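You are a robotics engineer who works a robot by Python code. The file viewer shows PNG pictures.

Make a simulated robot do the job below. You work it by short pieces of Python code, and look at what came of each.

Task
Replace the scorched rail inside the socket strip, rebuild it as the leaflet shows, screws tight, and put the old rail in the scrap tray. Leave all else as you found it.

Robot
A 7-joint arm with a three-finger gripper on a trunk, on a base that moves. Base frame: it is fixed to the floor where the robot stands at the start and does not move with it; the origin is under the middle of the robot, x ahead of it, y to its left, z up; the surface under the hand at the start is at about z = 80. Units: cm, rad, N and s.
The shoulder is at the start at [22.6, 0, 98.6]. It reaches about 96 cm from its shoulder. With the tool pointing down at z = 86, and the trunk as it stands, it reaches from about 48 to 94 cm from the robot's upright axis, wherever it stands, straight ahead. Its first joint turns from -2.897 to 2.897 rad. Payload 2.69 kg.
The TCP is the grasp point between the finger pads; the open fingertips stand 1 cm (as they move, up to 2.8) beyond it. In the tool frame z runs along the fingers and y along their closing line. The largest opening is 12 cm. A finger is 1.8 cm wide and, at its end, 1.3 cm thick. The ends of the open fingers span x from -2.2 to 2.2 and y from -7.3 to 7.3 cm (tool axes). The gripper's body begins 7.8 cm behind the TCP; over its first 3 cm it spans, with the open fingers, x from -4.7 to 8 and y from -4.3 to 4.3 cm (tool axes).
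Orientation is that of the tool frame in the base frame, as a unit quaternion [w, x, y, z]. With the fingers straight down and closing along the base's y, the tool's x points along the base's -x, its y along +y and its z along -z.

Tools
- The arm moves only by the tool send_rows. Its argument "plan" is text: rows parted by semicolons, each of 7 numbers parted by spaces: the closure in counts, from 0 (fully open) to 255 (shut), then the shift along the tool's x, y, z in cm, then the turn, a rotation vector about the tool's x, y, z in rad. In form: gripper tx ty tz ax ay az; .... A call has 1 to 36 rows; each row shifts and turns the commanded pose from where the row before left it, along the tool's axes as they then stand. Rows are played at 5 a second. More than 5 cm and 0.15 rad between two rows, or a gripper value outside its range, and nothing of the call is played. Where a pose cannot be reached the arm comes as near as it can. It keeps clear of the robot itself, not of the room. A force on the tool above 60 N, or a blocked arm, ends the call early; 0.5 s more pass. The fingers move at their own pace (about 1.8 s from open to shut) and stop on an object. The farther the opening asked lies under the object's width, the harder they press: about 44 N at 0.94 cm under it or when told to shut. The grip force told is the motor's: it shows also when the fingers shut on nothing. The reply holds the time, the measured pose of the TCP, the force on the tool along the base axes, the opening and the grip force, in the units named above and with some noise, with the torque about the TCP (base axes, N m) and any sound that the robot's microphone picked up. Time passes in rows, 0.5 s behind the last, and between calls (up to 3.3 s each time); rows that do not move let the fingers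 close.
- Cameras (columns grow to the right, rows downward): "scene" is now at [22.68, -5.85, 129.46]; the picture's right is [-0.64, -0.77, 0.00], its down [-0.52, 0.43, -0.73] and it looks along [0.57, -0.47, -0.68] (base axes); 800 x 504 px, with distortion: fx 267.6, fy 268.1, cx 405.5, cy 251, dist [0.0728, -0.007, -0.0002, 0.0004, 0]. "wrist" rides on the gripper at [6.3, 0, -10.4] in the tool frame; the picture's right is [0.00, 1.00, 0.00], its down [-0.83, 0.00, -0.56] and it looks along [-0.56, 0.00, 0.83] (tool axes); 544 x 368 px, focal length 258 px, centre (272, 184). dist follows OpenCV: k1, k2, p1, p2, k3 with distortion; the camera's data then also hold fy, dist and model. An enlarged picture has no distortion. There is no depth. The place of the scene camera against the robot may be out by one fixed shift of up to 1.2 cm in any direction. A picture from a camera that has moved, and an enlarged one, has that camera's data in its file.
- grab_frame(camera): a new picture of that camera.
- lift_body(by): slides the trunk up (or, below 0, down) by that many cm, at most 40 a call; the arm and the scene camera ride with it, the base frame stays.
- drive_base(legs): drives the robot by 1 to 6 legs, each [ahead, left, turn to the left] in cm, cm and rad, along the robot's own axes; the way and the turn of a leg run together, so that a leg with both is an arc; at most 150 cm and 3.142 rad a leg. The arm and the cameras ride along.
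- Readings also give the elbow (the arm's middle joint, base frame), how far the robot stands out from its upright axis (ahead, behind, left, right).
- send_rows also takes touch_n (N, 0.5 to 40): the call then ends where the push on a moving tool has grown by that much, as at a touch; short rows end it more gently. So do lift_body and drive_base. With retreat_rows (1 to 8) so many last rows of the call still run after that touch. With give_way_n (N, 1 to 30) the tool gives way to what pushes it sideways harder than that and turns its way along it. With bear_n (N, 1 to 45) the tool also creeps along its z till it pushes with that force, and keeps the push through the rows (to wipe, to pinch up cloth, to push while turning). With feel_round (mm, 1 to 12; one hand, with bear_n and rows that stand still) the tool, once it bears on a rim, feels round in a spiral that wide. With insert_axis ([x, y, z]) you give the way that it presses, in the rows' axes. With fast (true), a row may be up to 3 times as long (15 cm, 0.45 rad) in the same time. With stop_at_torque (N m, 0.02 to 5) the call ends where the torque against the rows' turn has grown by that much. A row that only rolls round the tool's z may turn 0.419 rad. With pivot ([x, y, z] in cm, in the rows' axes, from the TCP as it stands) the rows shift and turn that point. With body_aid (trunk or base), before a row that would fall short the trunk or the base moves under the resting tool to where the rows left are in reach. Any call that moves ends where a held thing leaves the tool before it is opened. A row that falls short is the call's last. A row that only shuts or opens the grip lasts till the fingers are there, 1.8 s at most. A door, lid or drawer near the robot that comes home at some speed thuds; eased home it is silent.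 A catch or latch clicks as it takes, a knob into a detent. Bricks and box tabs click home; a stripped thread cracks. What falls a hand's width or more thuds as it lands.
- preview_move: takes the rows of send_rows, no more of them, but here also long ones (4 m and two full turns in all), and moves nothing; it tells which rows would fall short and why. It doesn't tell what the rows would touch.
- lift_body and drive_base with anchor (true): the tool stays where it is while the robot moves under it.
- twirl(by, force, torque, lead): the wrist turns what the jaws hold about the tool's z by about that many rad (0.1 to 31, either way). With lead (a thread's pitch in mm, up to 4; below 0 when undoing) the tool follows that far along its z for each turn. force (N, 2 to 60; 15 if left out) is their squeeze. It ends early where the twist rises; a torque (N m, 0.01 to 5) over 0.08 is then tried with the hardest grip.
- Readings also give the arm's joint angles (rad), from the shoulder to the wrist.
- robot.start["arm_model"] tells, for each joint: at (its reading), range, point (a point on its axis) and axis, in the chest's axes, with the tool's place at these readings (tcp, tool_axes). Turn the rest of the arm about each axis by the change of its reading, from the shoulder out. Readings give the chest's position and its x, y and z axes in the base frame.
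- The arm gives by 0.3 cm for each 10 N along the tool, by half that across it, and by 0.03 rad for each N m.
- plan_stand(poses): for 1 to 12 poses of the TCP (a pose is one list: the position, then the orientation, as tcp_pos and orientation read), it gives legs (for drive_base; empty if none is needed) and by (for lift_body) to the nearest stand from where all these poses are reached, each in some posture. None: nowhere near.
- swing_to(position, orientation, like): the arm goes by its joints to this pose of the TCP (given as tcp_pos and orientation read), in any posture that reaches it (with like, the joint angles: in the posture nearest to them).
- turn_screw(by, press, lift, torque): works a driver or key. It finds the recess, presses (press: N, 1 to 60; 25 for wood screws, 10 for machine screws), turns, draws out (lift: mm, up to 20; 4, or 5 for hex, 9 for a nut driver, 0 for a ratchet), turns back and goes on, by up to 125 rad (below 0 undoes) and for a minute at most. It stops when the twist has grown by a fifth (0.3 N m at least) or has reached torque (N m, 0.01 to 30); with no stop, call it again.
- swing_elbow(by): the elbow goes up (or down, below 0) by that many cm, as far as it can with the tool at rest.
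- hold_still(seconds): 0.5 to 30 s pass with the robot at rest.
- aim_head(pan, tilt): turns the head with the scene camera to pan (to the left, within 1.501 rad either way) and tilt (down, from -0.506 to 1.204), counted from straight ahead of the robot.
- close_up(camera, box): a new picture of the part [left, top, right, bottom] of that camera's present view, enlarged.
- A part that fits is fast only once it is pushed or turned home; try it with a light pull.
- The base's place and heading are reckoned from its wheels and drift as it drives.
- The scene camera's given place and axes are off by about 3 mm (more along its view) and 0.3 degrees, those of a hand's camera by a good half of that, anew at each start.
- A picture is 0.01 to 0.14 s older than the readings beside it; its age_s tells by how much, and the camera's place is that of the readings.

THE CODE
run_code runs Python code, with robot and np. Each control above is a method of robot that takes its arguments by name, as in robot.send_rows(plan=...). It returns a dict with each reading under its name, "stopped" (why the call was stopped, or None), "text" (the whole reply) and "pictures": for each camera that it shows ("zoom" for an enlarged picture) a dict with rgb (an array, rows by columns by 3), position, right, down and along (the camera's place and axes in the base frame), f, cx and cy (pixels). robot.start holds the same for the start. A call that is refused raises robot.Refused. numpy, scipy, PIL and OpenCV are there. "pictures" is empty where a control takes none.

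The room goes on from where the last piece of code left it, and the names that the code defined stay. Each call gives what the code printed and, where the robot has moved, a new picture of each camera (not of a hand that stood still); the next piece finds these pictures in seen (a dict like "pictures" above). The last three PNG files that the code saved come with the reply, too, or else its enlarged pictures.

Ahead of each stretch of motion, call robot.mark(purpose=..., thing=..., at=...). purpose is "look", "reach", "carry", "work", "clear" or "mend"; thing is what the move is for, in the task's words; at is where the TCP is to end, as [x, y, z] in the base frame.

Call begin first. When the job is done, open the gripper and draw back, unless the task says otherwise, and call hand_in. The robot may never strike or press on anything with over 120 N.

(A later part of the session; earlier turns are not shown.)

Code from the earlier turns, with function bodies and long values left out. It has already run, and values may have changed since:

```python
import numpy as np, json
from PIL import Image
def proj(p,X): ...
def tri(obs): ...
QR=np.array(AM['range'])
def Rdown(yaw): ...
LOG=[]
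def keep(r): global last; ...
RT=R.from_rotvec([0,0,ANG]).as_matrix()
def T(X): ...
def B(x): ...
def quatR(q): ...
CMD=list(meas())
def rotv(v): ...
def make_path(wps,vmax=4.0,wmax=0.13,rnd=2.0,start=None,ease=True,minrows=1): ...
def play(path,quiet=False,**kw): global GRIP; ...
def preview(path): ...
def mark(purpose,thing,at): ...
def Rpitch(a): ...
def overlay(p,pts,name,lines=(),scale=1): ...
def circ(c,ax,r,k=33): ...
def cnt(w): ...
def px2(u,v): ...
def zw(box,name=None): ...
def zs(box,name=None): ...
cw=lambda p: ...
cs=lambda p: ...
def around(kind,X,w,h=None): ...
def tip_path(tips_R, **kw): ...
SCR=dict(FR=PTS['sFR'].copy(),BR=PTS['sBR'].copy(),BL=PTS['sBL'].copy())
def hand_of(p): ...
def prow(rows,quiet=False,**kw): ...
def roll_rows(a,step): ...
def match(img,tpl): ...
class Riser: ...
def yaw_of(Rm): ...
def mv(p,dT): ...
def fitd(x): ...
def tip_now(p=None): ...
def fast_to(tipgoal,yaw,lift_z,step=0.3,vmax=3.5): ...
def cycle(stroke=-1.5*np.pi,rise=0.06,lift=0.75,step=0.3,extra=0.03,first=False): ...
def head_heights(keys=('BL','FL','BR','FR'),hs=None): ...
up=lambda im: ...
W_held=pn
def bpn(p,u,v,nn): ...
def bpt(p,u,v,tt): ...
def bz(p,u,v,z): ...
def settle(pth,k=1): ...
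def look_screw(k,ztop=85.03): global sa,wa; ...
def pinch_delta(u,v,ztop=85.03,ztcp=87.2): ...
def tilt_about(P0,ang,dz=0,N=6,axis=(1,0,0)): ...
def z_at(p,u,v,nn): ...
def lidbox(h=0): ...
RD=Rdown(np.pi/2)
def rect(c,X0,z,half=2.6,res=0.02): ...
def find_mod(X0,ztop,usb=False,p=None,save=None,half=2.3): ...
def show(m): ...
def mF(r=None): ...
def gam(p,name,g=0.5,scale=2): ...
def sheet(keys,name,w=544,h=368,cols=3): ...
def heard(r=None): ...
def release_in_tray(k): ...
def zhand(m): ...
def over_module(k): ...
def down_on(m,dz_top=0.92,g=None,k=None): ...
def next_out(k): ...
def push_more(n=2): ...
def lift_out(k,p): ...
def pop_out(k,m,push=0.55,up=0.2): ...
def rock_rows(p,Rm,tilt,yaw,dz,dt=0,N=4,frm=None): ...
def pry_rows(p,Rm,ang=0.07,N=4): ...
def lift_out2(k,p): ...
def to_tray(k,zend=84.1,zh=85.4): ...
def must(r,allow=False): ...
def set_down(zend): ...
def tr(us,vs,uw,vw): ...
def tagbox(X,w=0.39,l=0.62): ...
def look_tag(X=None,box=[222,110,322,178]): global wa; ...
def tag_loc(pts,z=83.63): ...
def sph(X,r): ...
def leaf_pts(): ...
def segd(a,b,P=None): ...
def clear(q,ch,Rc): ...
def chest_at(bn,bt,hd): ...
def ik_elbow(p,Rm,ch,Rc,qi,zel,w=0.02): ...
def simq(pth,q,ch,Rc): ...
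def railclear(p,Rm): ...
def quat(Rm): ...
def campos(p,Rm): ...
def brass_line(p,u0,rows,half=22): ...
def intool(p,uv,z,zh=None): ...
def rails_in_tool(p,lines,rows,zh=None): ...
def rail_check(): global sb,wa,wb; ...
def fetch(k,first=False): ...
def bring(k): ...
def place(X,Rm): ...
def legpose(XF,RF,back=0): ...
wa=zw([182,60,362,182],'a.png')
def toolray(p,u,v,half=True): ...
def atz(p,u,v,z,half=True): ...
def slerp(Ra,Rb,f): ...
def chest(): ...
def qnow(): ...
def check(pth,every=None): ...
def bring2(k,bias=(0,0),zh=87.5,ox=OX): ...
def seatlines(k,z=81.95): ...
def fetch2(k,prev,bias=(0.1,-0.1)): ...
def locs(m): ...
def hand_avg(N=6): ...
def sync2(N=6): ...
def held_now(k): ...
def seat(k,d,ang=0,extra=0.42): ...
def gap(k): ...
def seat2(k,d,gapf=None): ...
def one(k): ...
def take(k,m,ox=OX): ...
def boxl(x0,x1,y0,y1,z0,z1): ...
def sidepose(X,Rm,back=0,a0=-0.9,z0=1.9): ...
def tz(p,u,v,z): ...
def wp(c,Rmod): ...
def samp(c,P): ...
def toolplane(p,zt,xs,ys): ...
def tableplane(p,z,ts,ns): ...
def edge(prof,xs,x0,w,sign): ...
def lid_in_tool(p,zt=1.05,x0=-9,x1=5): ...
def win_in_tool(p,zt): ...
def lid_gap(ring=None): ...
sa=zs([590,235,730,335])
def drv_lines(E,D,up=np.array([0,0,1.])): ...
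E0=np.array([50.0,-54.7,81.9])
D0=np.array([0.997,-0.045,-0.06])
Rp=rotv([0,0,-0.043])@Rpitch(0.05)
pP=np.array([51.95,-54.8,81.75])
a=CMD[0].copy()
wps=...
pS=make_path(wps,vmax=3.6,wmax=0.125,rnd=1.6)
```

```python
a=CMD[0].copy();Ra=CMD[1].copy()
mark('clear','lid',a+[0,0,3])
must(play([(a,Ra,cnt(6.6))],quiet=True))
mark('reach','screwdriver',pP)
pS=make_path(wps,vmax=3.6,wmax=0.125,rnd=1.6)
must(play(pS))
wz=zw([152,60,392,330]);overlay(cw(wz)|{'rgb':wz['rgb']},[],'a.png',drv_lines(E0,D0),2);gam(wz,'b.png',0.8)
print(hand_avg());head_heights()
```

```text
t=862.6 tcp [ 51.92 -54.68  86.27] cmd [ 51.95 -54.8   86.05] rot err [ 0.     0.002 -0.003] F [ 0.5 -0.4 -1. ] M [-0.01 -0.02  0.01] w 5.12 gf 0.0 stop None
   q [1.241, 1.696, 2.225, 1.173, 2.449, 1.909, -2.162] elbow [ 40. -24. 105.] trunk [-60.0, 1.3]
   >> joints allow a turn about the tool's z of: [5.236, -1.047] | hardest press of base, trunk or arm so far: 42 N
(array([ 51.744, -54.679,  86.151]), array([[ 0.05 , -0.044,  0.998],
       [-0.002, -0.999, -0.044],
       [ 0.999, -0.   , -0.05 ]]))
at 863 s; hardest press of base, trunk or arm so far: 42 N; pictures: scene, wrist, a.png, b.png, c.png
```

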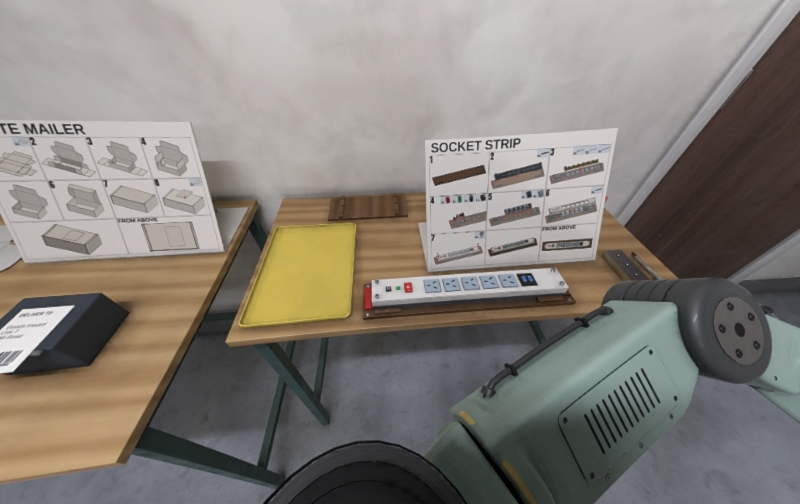

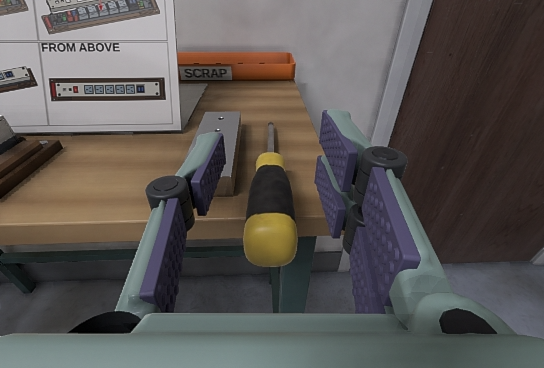

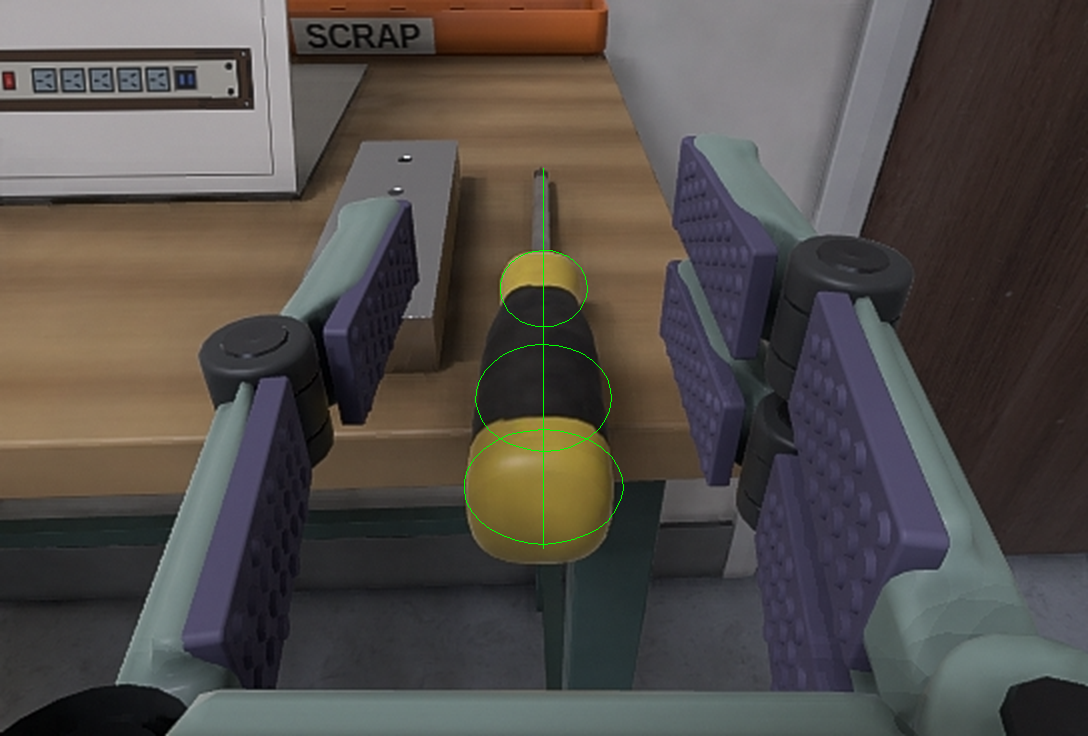

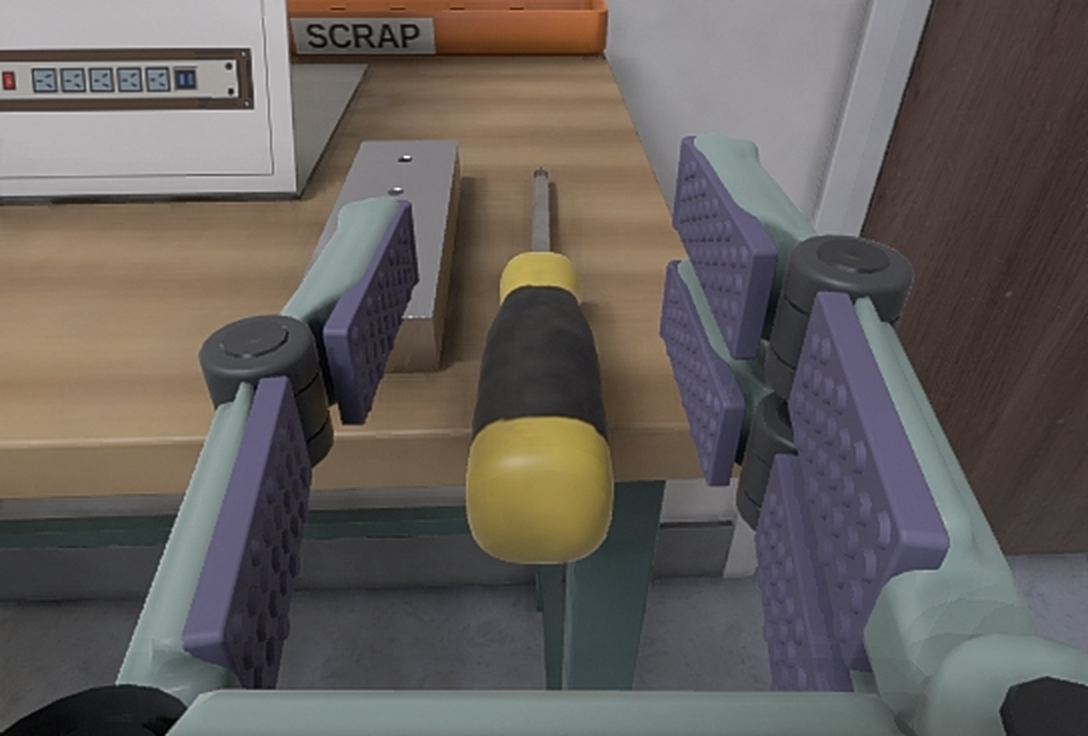

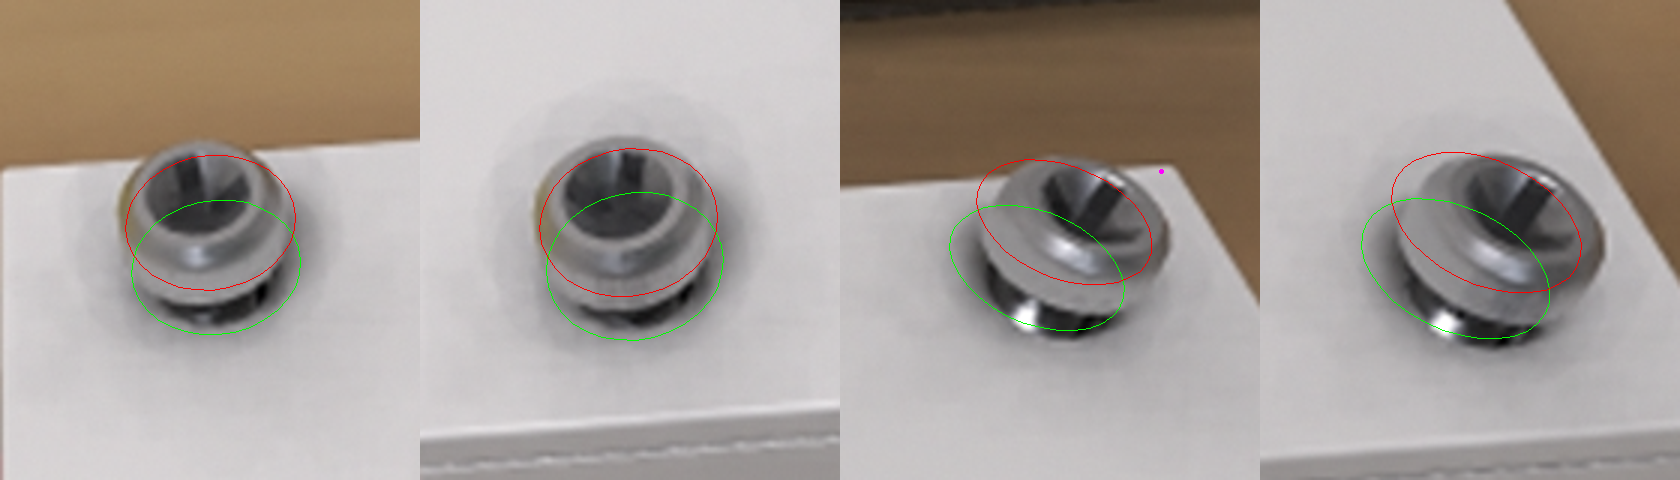

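```python
tp,Rm=hand_of(wz)
X,e=tri([(cs(sa),282,91),(cw(wz),*px2(540.5,170))]);print('tip',T(X).round(2),e)
X,e=tri([(cs(sa),419,240),(cw(wz),*px2(540.5,262))]);print('shaft root',T(X).round(2),e)
print('table edge',[tz(wz,u,v,80).round(2) for u,v in((380,433),(640,427))],'hand',tp)
for z in(81.7,81.85):print(tz(wz,540,490,z).round(2))
wt=zw([252,105,292,135]);gam(wt,'a.png',0.6,2)
```

```text
tip [ 70.55 -55.48  80.7 ] [array([-0.1,  0.1]), array([ 0. , -0.1])]
shaft root [ 60.79 -54.97  81.52] [array([ 3.5, -5.3]), array([-1.7,  4. ])]
table edge [array([ 55.22, -50.62,  80.  ]), array([ 55.16, -57.5 ,  80.  ])] hand [ 51.744 -54.679  86.151]
[ 51.61 -54.7   81.7 ]
[ 51.48 -54.69  81.85]
at 863 s; hardest press of base, trunk or arm so far: 42 N; pictures: a.png
```

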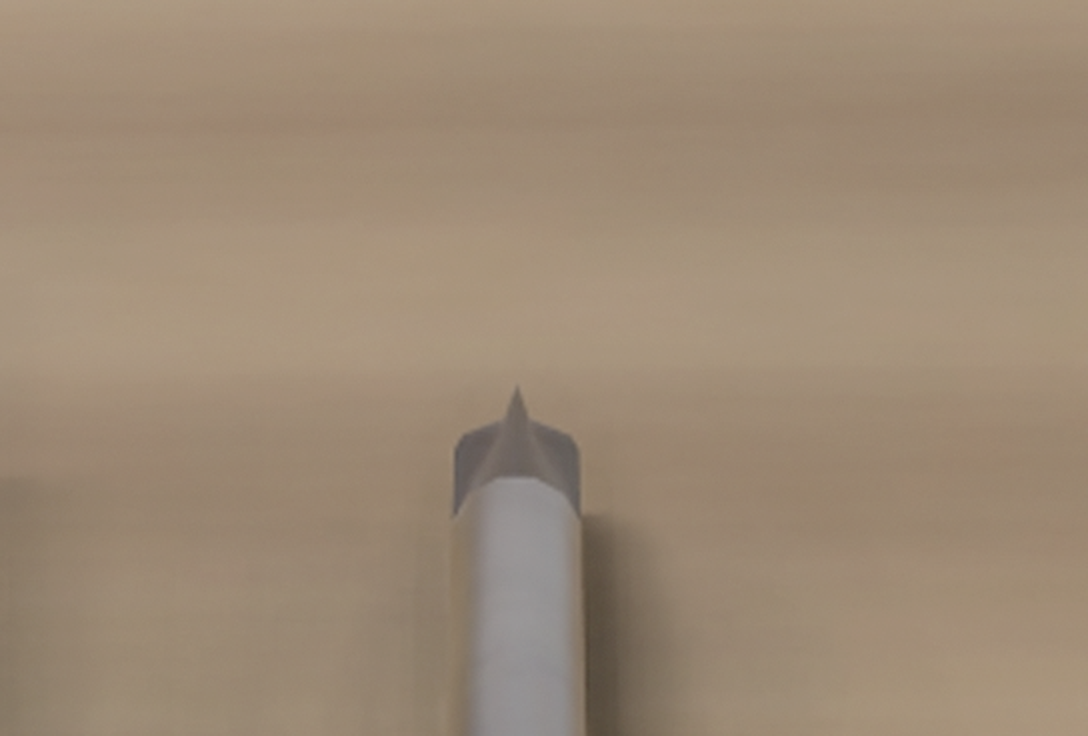

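```python
Rp=rotv([0,0,-0.042])@Rpitch(0.06);pP=np.array([52.0,-54.66,81.8])
tpa,Rma=hand_avg();d=pP-tp;dR=Rp@Rma.T
p=CMD[0]+d;R2=dR@CMD[1]
must(play(make_path([(p,R2,cnt(4.4))],vmax=1.2),touch_n=5))
wz=zw([182,70,362,250]);E1=np.array([49.95,-54.62,81.92]);D1=np.array([0.997,-0.042,-0.062])
overlay(cw(wz)|{'rgb':wz['rgb']},[],'a.png',drv_lines(E1,D1),2);print(hand_avg())
X,e=tri([(cs(sa),282,91)]*0+[(cs(sa),282,91),(cw(wz),*proj(cw(wz),B([70.55,-55.48,80.7])))]);print(px2(*(2*proj(cw(wz),B([70.55,-55.48,80.7])))))
```

```text
t=864.8 tcp [ 52.07 -54.65  81.83] cmd [ 52.21 -54.78  81.7 ] rot err [-0.002  0.001 -0.005] F [1.  0.1 0.6] M [-0.    0.01  0.04] w 4.39 gf 0.0 stop None
   q [1.264, 1.613, 2.244, 1.107, 2.473, 1.883, -2.197] elbow [ 40. -24. 101.] trunk [-60.0, 1.3]
   >> joints allow a turn about the tool's z of: [5.236, -0.873] | hardest press of base, trunk or arm so far: 42 N
(array([ 51.772, -54.533,  81.693]), array([[ 0.059, -0.044,  0.997],
       [-0.001, -0.999, -0.044],
       [ 0.998,  0.001, -0.059]]))
(np.float64(271.53555612662313), np.float64(23.57114841423268))
at 865 s; hardest press of base, trunk or arm so far: 42 N; pictures: scene, wrist, a.png
```

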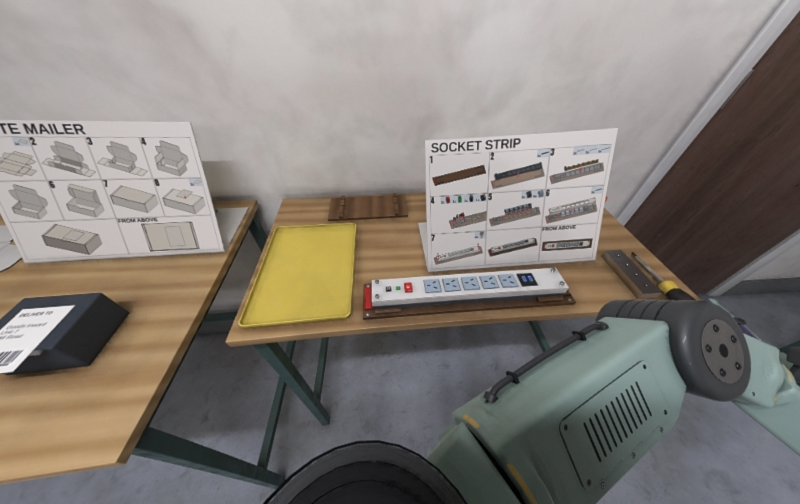

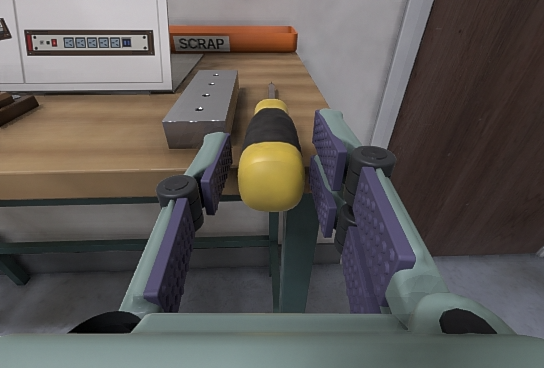

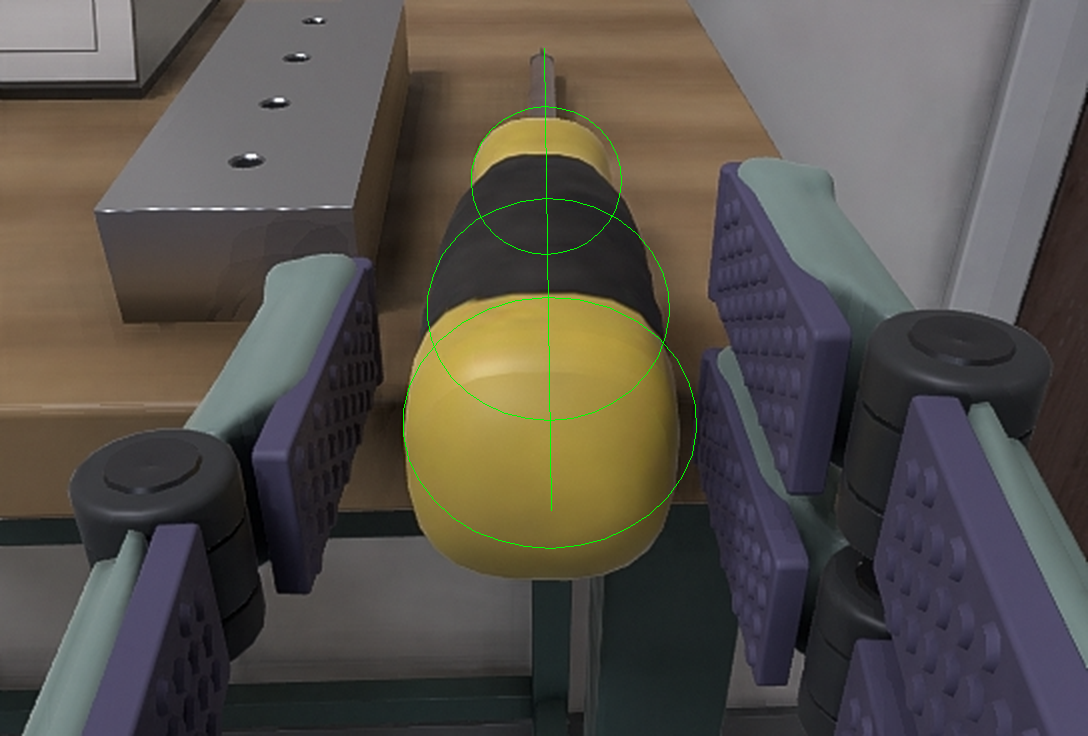

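```python
p=CMD[0].copy();Rm=CMD[1].copy()
must(play([(p,Rm,cnt(3.5)),(p,Rm,255),(p,Rm,255)]))
W_held=robot.grab_frame(camera='wrist')['pictures']['wrist']
wz=zw([182,70,362,250],'a.png');print(hand_avg())
wt=zw([252,68,292,98]);gam(wt,'b.png',0.6,2)
TIPXY=None
```

```text
t=866.1 tcp [ 52.07 -54.65  81.83] cmd [ 52.21 -54.78  81.7 ] rot err [ 0.    -0.002 -0.006] F [-0.3 -0.2 -0.1] M [-0.   -0.02  0.  ] w 2.91 gf 43.7 stop None
   q [1.264, 1.613, 2.244, 1.105, 2.473, 1.883, -2.197] elbow [ 40. -24. 101.] trunk [-60.0, 1.3]
   >> mean force: [-0.2, -0.38, 0.01] | joints allow a turn about the tool's z of: [5.236, -0.873] | hardest press of base, trunk or arm so far: 42 N
(array([ 51.772, -54.536,  81.694]), array([[ 0.059, -0.044,  0.997],
       [-0.001, -0.999, -0.044],
       [ 0.998,  0.002, -0.059]]))
at 866 s; hardest press of base, trunk or arm so far: 42 N; pictures: scene, wrist, a.png, b.png
```

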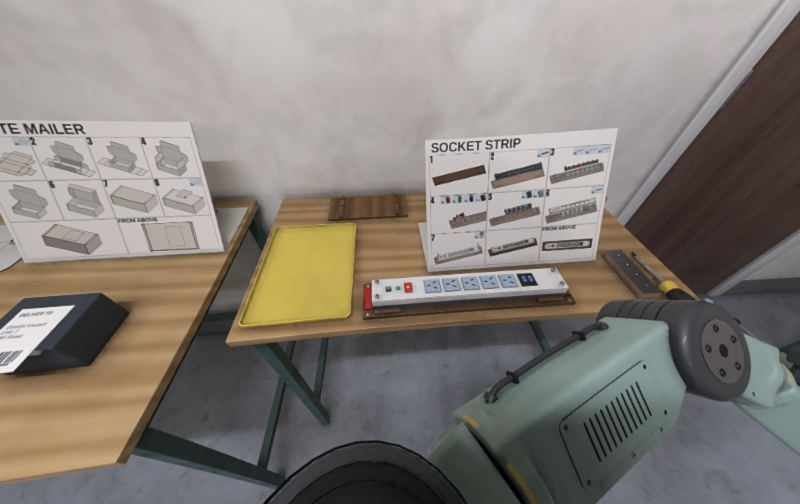

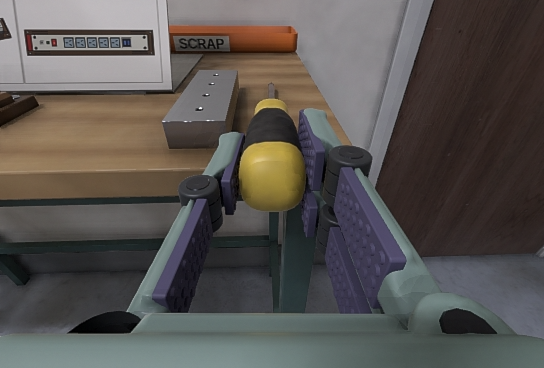

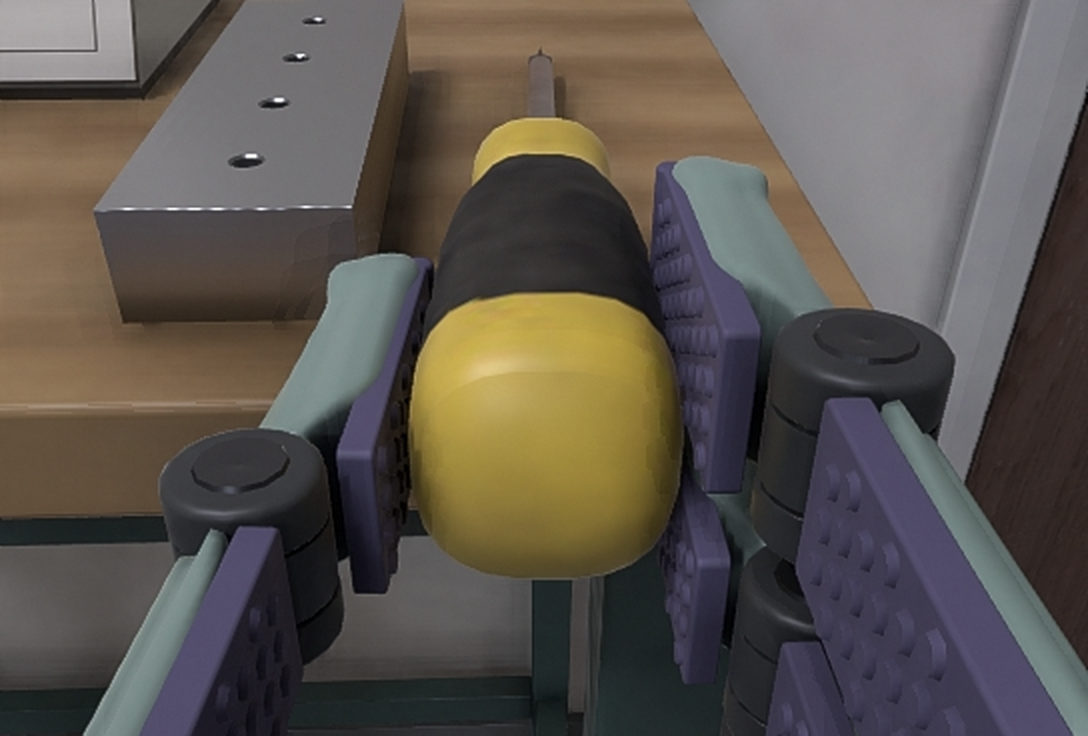

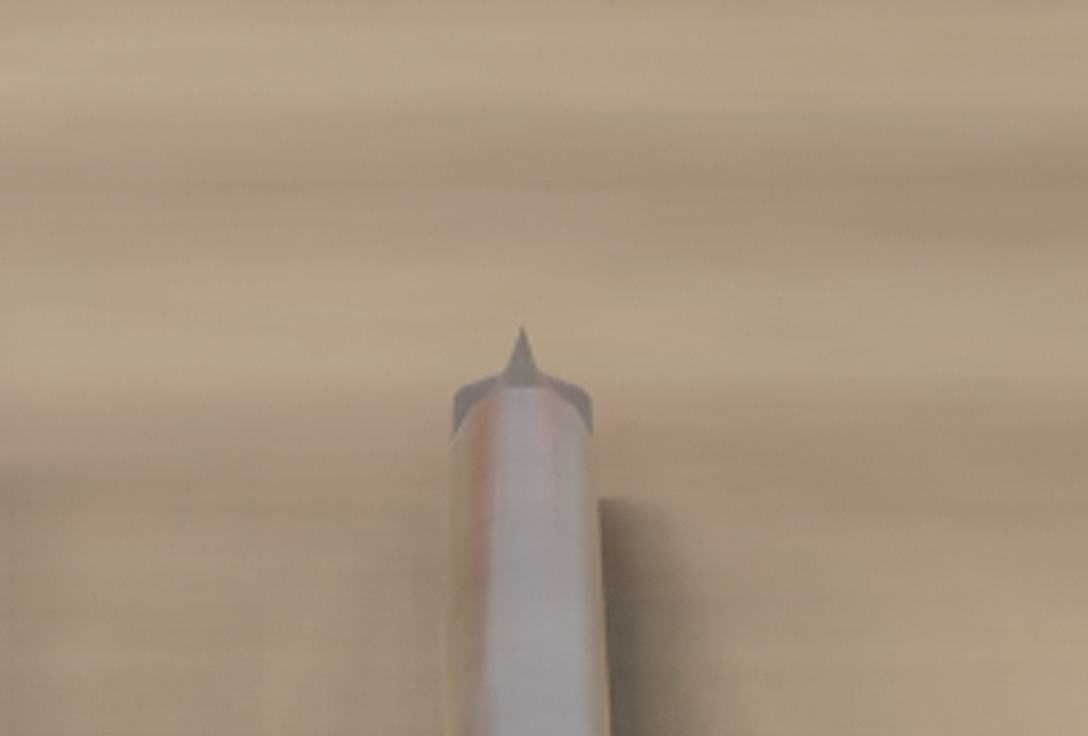

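```python
print(atz(wt,522,402,18.45),atz(wt,521,326,18.45),atz(wt,453,405,18.45),atz(wt,592,405,18.45))
TIP=np.r_[atz(wt,522,402,18.45)[:2],18.85];print(TIP)
sync2()
a=CMD[0].copy();Ra=CMD[1].copy()
Rs=Rdown(4.05);goal=np.r_[SCR['FR'][:2]+[0.0,-0.05],86.0]
wps=[(a+[0.2,0,4.5],Ra,None),(np.array([54,-52.5,94.5]),rotv([0,0,-0.1])@Rpitch(0.45)@rotv([0,0,-0.25]),None),(np.array([57.5,-42,104.8]),rotv([0,0,-0.6])@Rpitch(1.2)@rotv([0,0,-1.0]),None),(goal+[0,-1,0.9]-Rs@TIP,Rs,None),(goal-Rs@TIP,Rs,None)]
pD=make_path(wps,vmax=3.2,wmax=0.125,rnd=1.5);print(len(pD));check(pD,8)
print(np.round([p+Rm@TIP for p,Rm,g in pD[::2]],1));preview(pD);
```

```text
[-0.077  0.026 18.45 ] [ 0.238  0.021 18.45 ] [-0.091 -0.275 18.45 ] [-0.089  0.331 18.45 ]
[-0.077  0.026 18.85 ]
  sync [-0.43  0.24 -0.01] [-0.001 -0.    -0.004]
19
0 [ 1.25  1.64  2.23  1.14  2.46  1.9  -2.19] [30.2 30.3 21.4 27.2] elbow [ 40. -24. 102.]
2 [ 1.16  1.76  2.13  1.26  2.4   1.89 -2.19] [30.2 30.5 22.  28.3] elbow [ 42. -22. 107.]
5 [ 0.94  1.89  1.85  1.42  2.21  1.81 -2.22] [28.4 28.8 23.4 28. ] elbow [ 47. -17. 112.]
7 [ 0.78  1.92  1.66  1.49  2.04  1.77 -2.21] [26.4 26.8 23.5 26.7] elbow [ 51. -13. 114.]
10 [ 0.57  1.91  1.39  1.5   1.79  1.75 -2.17] [23.4 23.5 23.2 24.3] elbow [ 54.  -7. 115.]
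12 [ 0.47  1.88  1.25  1.46  1.63  1.78 -2.16] [21.7 21.6 22.6 22.4] elbow [ 56.  -4. 114.]
15 [ 0.39  1.86  1.2   1.4   1.46  1.93 -2.37] [20.9 20.4 20.7 20.5] elbow [ 57.  -1. 114.]
18 [ 0.3   1.83  1.17  1.42  1.35  2.   -2.52] [19.9 19.2 18.9 19. ] elbow [ 58.   2. 113.]
  limit margin [1.61 0.24 0.33 1.05 0.4  0.01 0.48]
[[ 70.6 -55.4  81.9]
 [ 71.1 -54.9  85.2]
 [ 71.1 -54.3  85.9]
 [ 70.1 -52.5  85.7]
 [ 68.2 -50.   85.4]
 [ 65.7 -47.7  86. ]
 [ 63.  -45.1  87.1]
 [ 61.9 -39.2  86.8]
 [ 60.5 -33.7  86.8]
 [ 59.8 -30.6  86. ]]
every row is in reach
at 866 s; hardest press of base, trunk or arm so far: 42 N; pictures: scene, wrist
```

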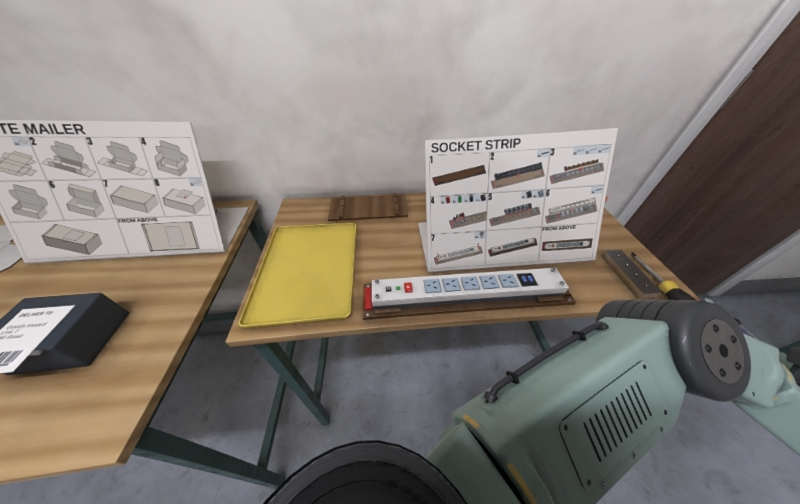

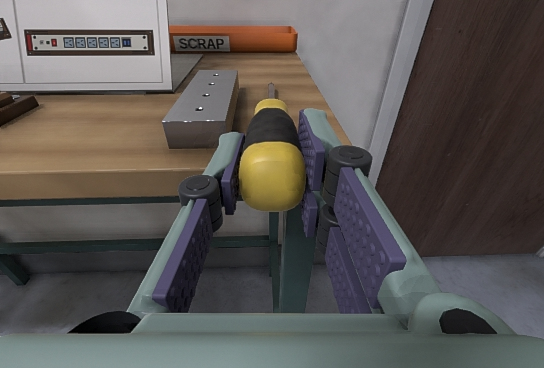

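```python
mark('carry','screwdriver',goal-Rs@TIP)
must(play(pD));assert last['gripper_width']>2.8
def look2(k,ztop=85.03):
    global wa,sa
    wa=zw(around('w',np.r_[SCR[k][:2],ztop],40));sa=zs(around('s',SCR[k]+[0,0,1],60))
    tp=tip_now(wa);print('  tip-screw',(tp-np.r_[SCR[k][:2],ztop]).round(2),'yaw %.3f'%yaw_of(hand_of(wa)[1]))
    p=cw(wa)|{'rgb':(255*(wa['rgb']/255.)**0.8).astype(np.uint8)}
    overlay(p,[np.r_[SCR[k][:2],ztop],tp,np.r_[tp[:2],ztop]],'a.png',[],2)
    overlay(cs(sa)|{'rgb':sa['rgb']},[np.r_[SCR[k][:2],ztop],tp],'b.png',[],1)
look2('FR')
p=robot.grab_frame(camera='wrist')['pictures']['wrist'];print(match(p['rgb'][120:190,230:315],W_held['rgb'][140:170,250:295])[0]-[20,20])
```

```text
t=870.4 tcp [ 60.13 -30.63 104.94] cmd [ 59.87 -30.53 104.85] rot err [ 0.004  0.001 -0.004] F [-0.3  0.5 -0.5] M [0. 0. 0.] w 2.91 gf 43.4 stop None
   q [0.262, 1.939, 1.293, 1.419, 1.23, 1.885, -2.482] elbow [ 57.   3. 116.] trunk [-60.0, 1.3]
   >> joints allow a turn about the tool's z of: [5.411, -0.524] | hardest press of base, trunk or arm so far: 42 N
  tip-screw [ 0.07 -0.18  1.06] yaw -2.237
[-0.118  0.044]
at 870 s; hardest press of base, trunk or arm so far: 42 N; pictures: scene, wrist, a.png, b.png
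```

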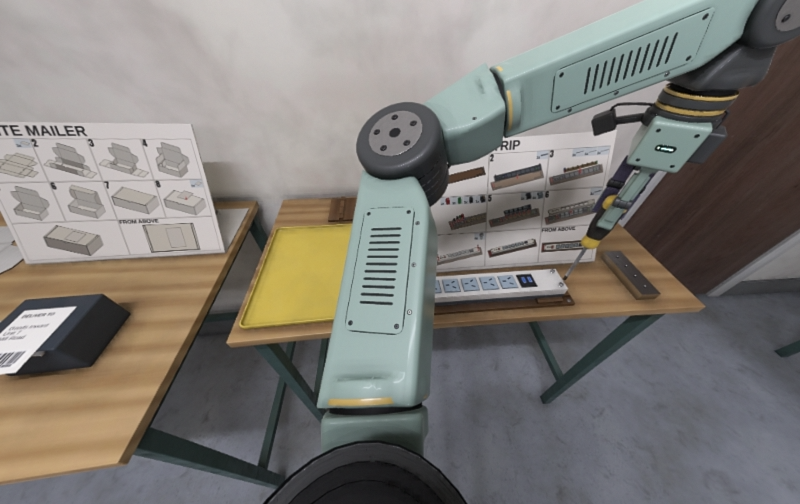

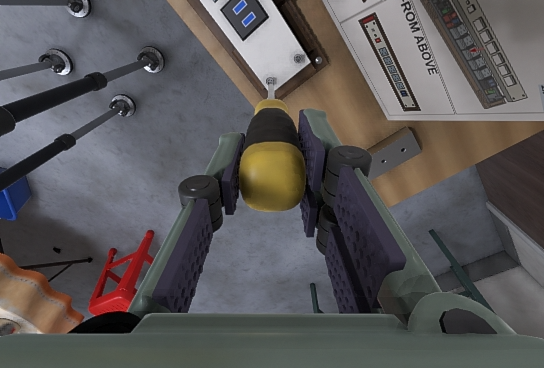

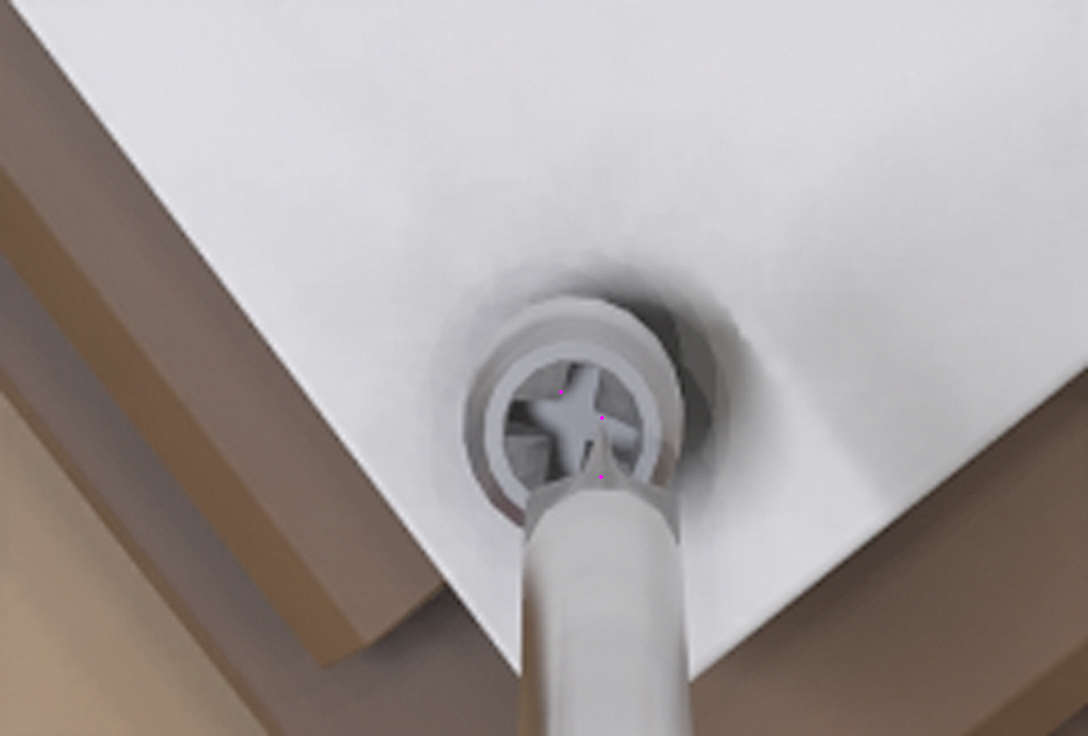

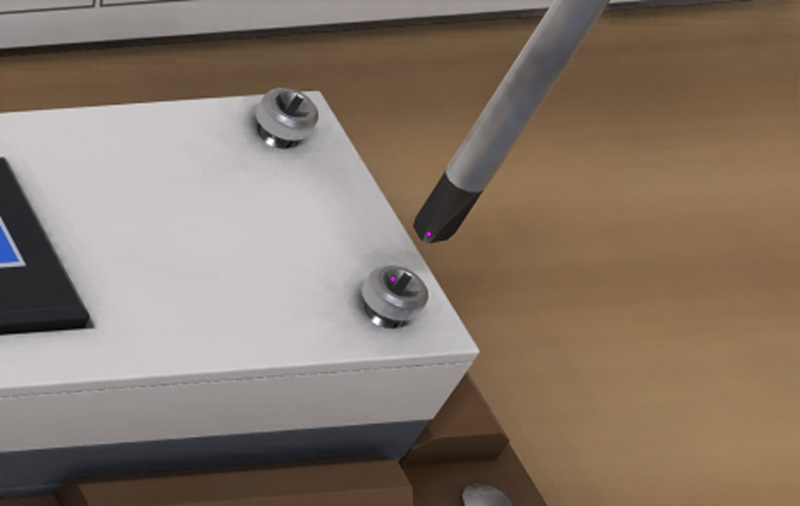

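```python
def aim(k,u,v,ang,ztop=85.03,h=0.12):
    X=tz(wa,u,v,ztop);tp=tip_now(wa);d=X+[0,0,h]-tp;print('  screw',X.round(2),'delta',d.round(2))
    t0=CMD[0]+CMD[1]@TIP;R1_=CMD[1]@rotv([0,0,ang])
    pth=tip_path([(t0+d*[1,1,0.45],R1_),(t0+d,R1_)],vmax=0.35,wmax=0.15,rnd=0.1,ease=False)
    return must(play(pth,touch_n=5,quiet=True))
mark('work','front right screw',np.r_[SCR['FR'][:2],103.3])
aim('FR',573,432,0.28)
look2('FR')
```

```text
screw [ 59.79 -30.71  85.03] delta [-0.13  0.03 -0.94]
  tip-screw [0.09 0.03 0.06] yaw -2.507
at 872 s; hardest press of base, trunk or arm so far: 42 N; pictures: scene, wrist, a.png, b.png
```

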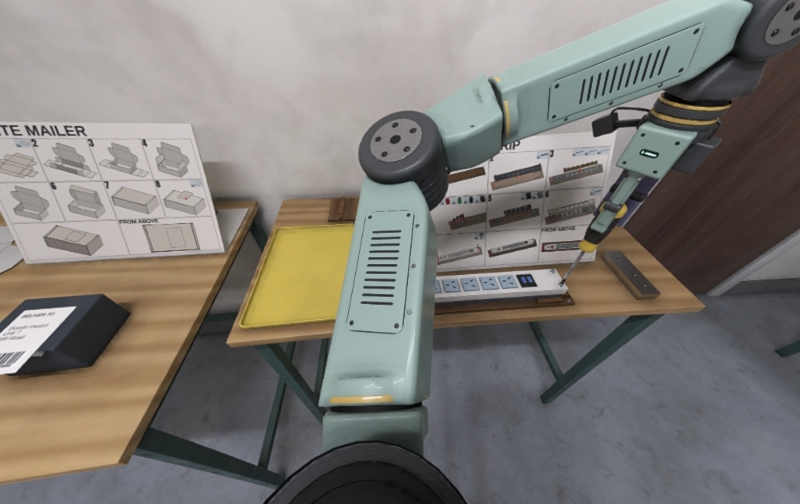

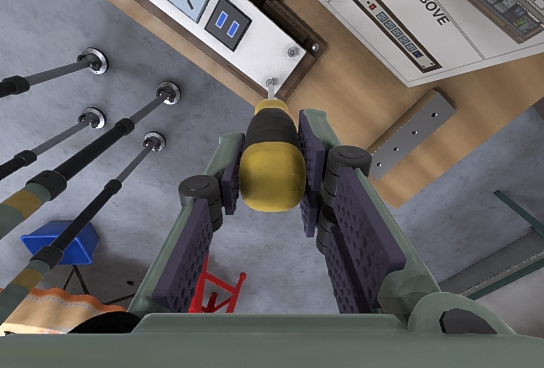

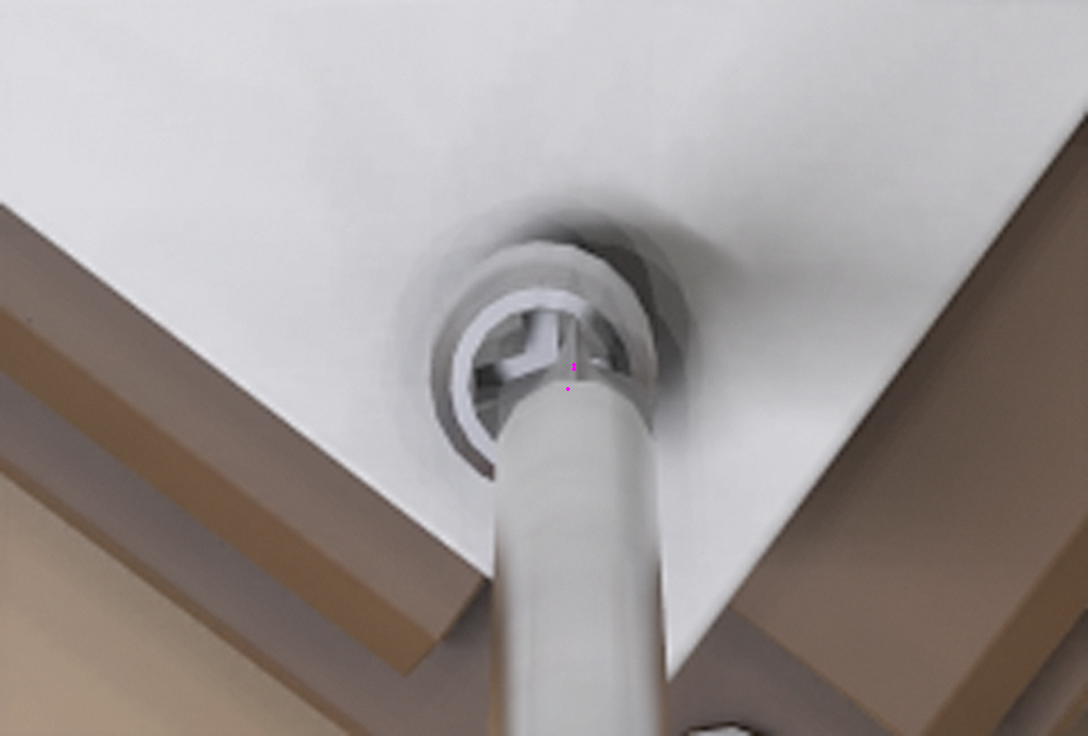

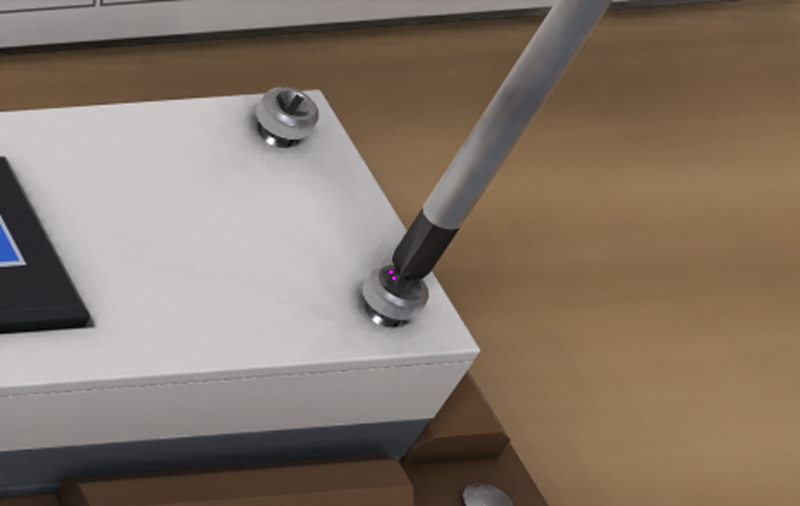

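```python
X=tz(wa,541,378,85.03);d=X-tip_now(wa);print(d)
t0=CMD[0]+CMD[1]@TIP;Rm=CMD[1].copy()
pth=[(t0+[d[0],d[1],-z]-Rm@TIP,Rm,255) for z in(0.02,0.15,0.3,0.45,0.6)]
r=play(pth,touch_n=6)
look2('FR')
```

```text
[-0.119  0.077 -0.062]
t=872.8 tcp [ 59.92 -30.58 103.74] cmd [ 59.64 -30.44 103.31] rot err [ 0.003 -0.001  0.001] F [ 0.2 -0.6  3.1] M [ 0.04 -0.1   0.  ] w 2.91 gf 44.5 stop None
   q [0.258, 1.906, 1.285, 1.45, 1.258, 1.883, -2.222] elbow [ 58.   4. 115.] trunk [-60.0, 1.3]
   >> joints allow a turn about the tool's z of: [5.236, -0.873] | hardest press of base, trunk or arm so far: 42 N
  tip-screw [-0.12 -0.08 -0.24] yaw -2.515
at 873 s; hardest press of base, trunk or arm so far: 42 N; pictures: scene, wrist, a.png, b.png
```

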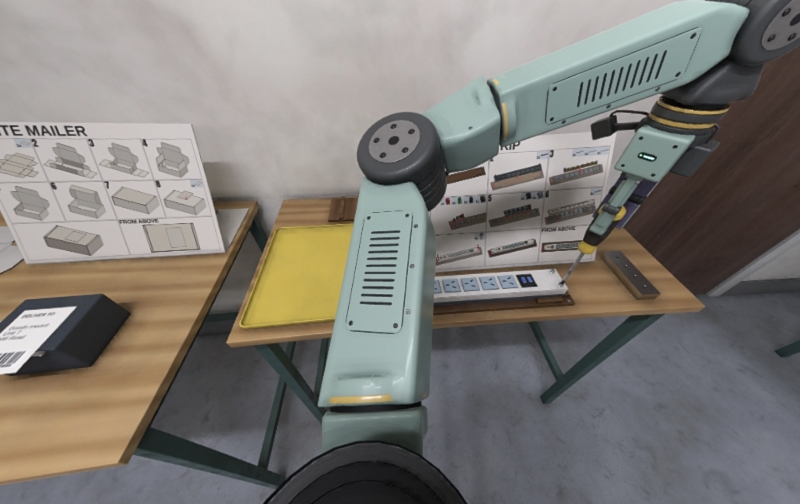

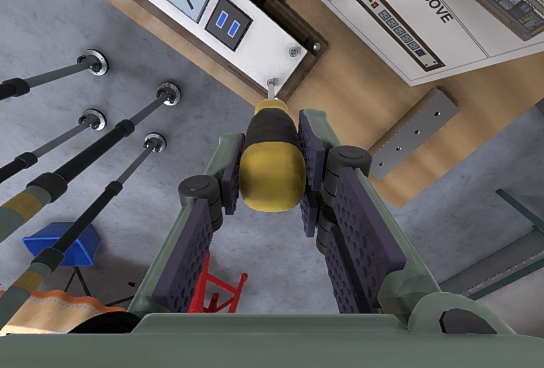

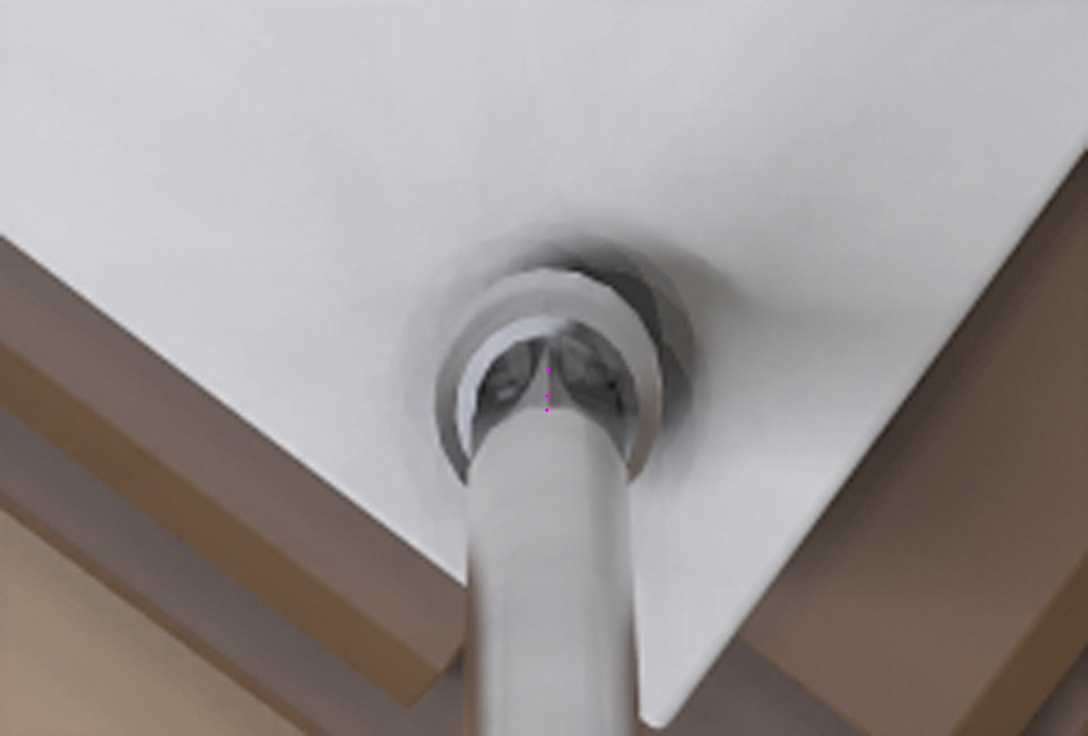

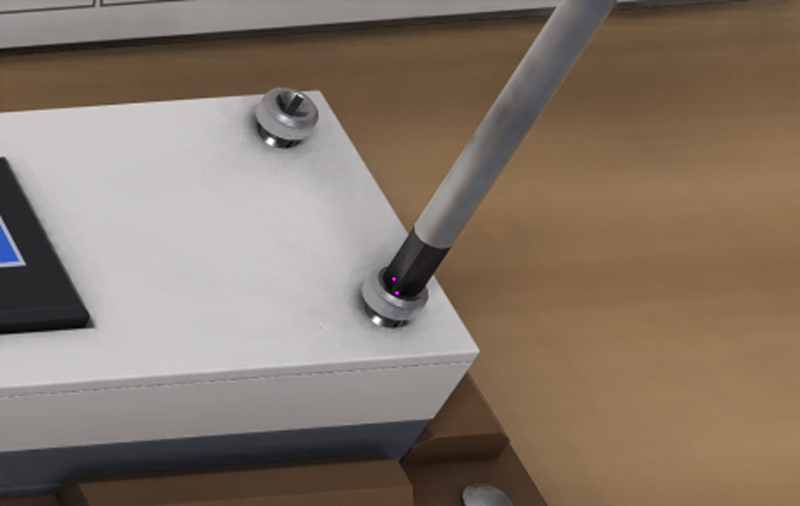

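```python
TURN={k:0.0 for k in SCR}
PITCH=0.08/(2*np.pi)
def fw_rows(a,step):
    return [(x*PITCH,x) for _,x in roll_rows(a,step)]
def report(r,k):
    p=robot.grab_frame(camera='wrist')['pictures']['wrist']
    hole=match(p['rgb'][120:190,230:315],W_held['rgb'][140:170,250:295])[0]-[20,20]
    print('t=%.1f'%r['time_s'],'turned %.1f'%TURN[k],'tip',tip_now(p).round(2),'F',T(r['wrist_force']).round(1),'M',T(r['torque']).round(2),'q',r['joint angles'][:2],r['joint angles'][5:],'w',r['gripper_width'],'slip',hole.round(1),r['stopped'] or '',heard(r))
def stroke(k,a=1.5*np.pi,step=0.3,tq=0.18,pre=0.0,back=None,lift=0.62,extra=0.03):
    rows=[]
    if back:
        rows=[(-lift*0.6,0),(-lift*0.4,0)]+roll_rows(-back-extra,0.41)+[(lift*0.6,0),(lift*0.4+pre,0)];a=a+extra
    elif pre: rows=[(pre,0)]
    fw=fw_rows(a,step)
    if len(rows)+len(fw)>36:
        must(prow(rows,quiet=True));rows=[]
    q0=CMD[1].copy();y0=yaw_of(CMD[1])-sum(x for _,x in rows)
    r=prow(rows+fw,quiet=True,stop_at_torque=tq)
    if r['stopped']: a=(y0-yaw_of(CMD[1])+0.3)%(2*np.pi)-0.3
    TURN[k]+=a-(extra if back else 0);report(r,k);return r
r=stroke('FR',pre=0.12)
look2('FR')
```

```text
t=876.8 turned 4.7 tip [ 59.69 -30.52  84.72] F [0.8 1.3 7. ] M [ 0.13 -0.14  0.  ] q [0.269, 1.873] [1.92, 2.47] w 2.91 slip [0.4 0. ]  []
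  tip-screw [-0.16  0.04 -0.31] yaw -0.934
at 877 s; hardest press of base, trunk or arm so far: 42 N; pictures: scene, wrist, a.png, b.png
```

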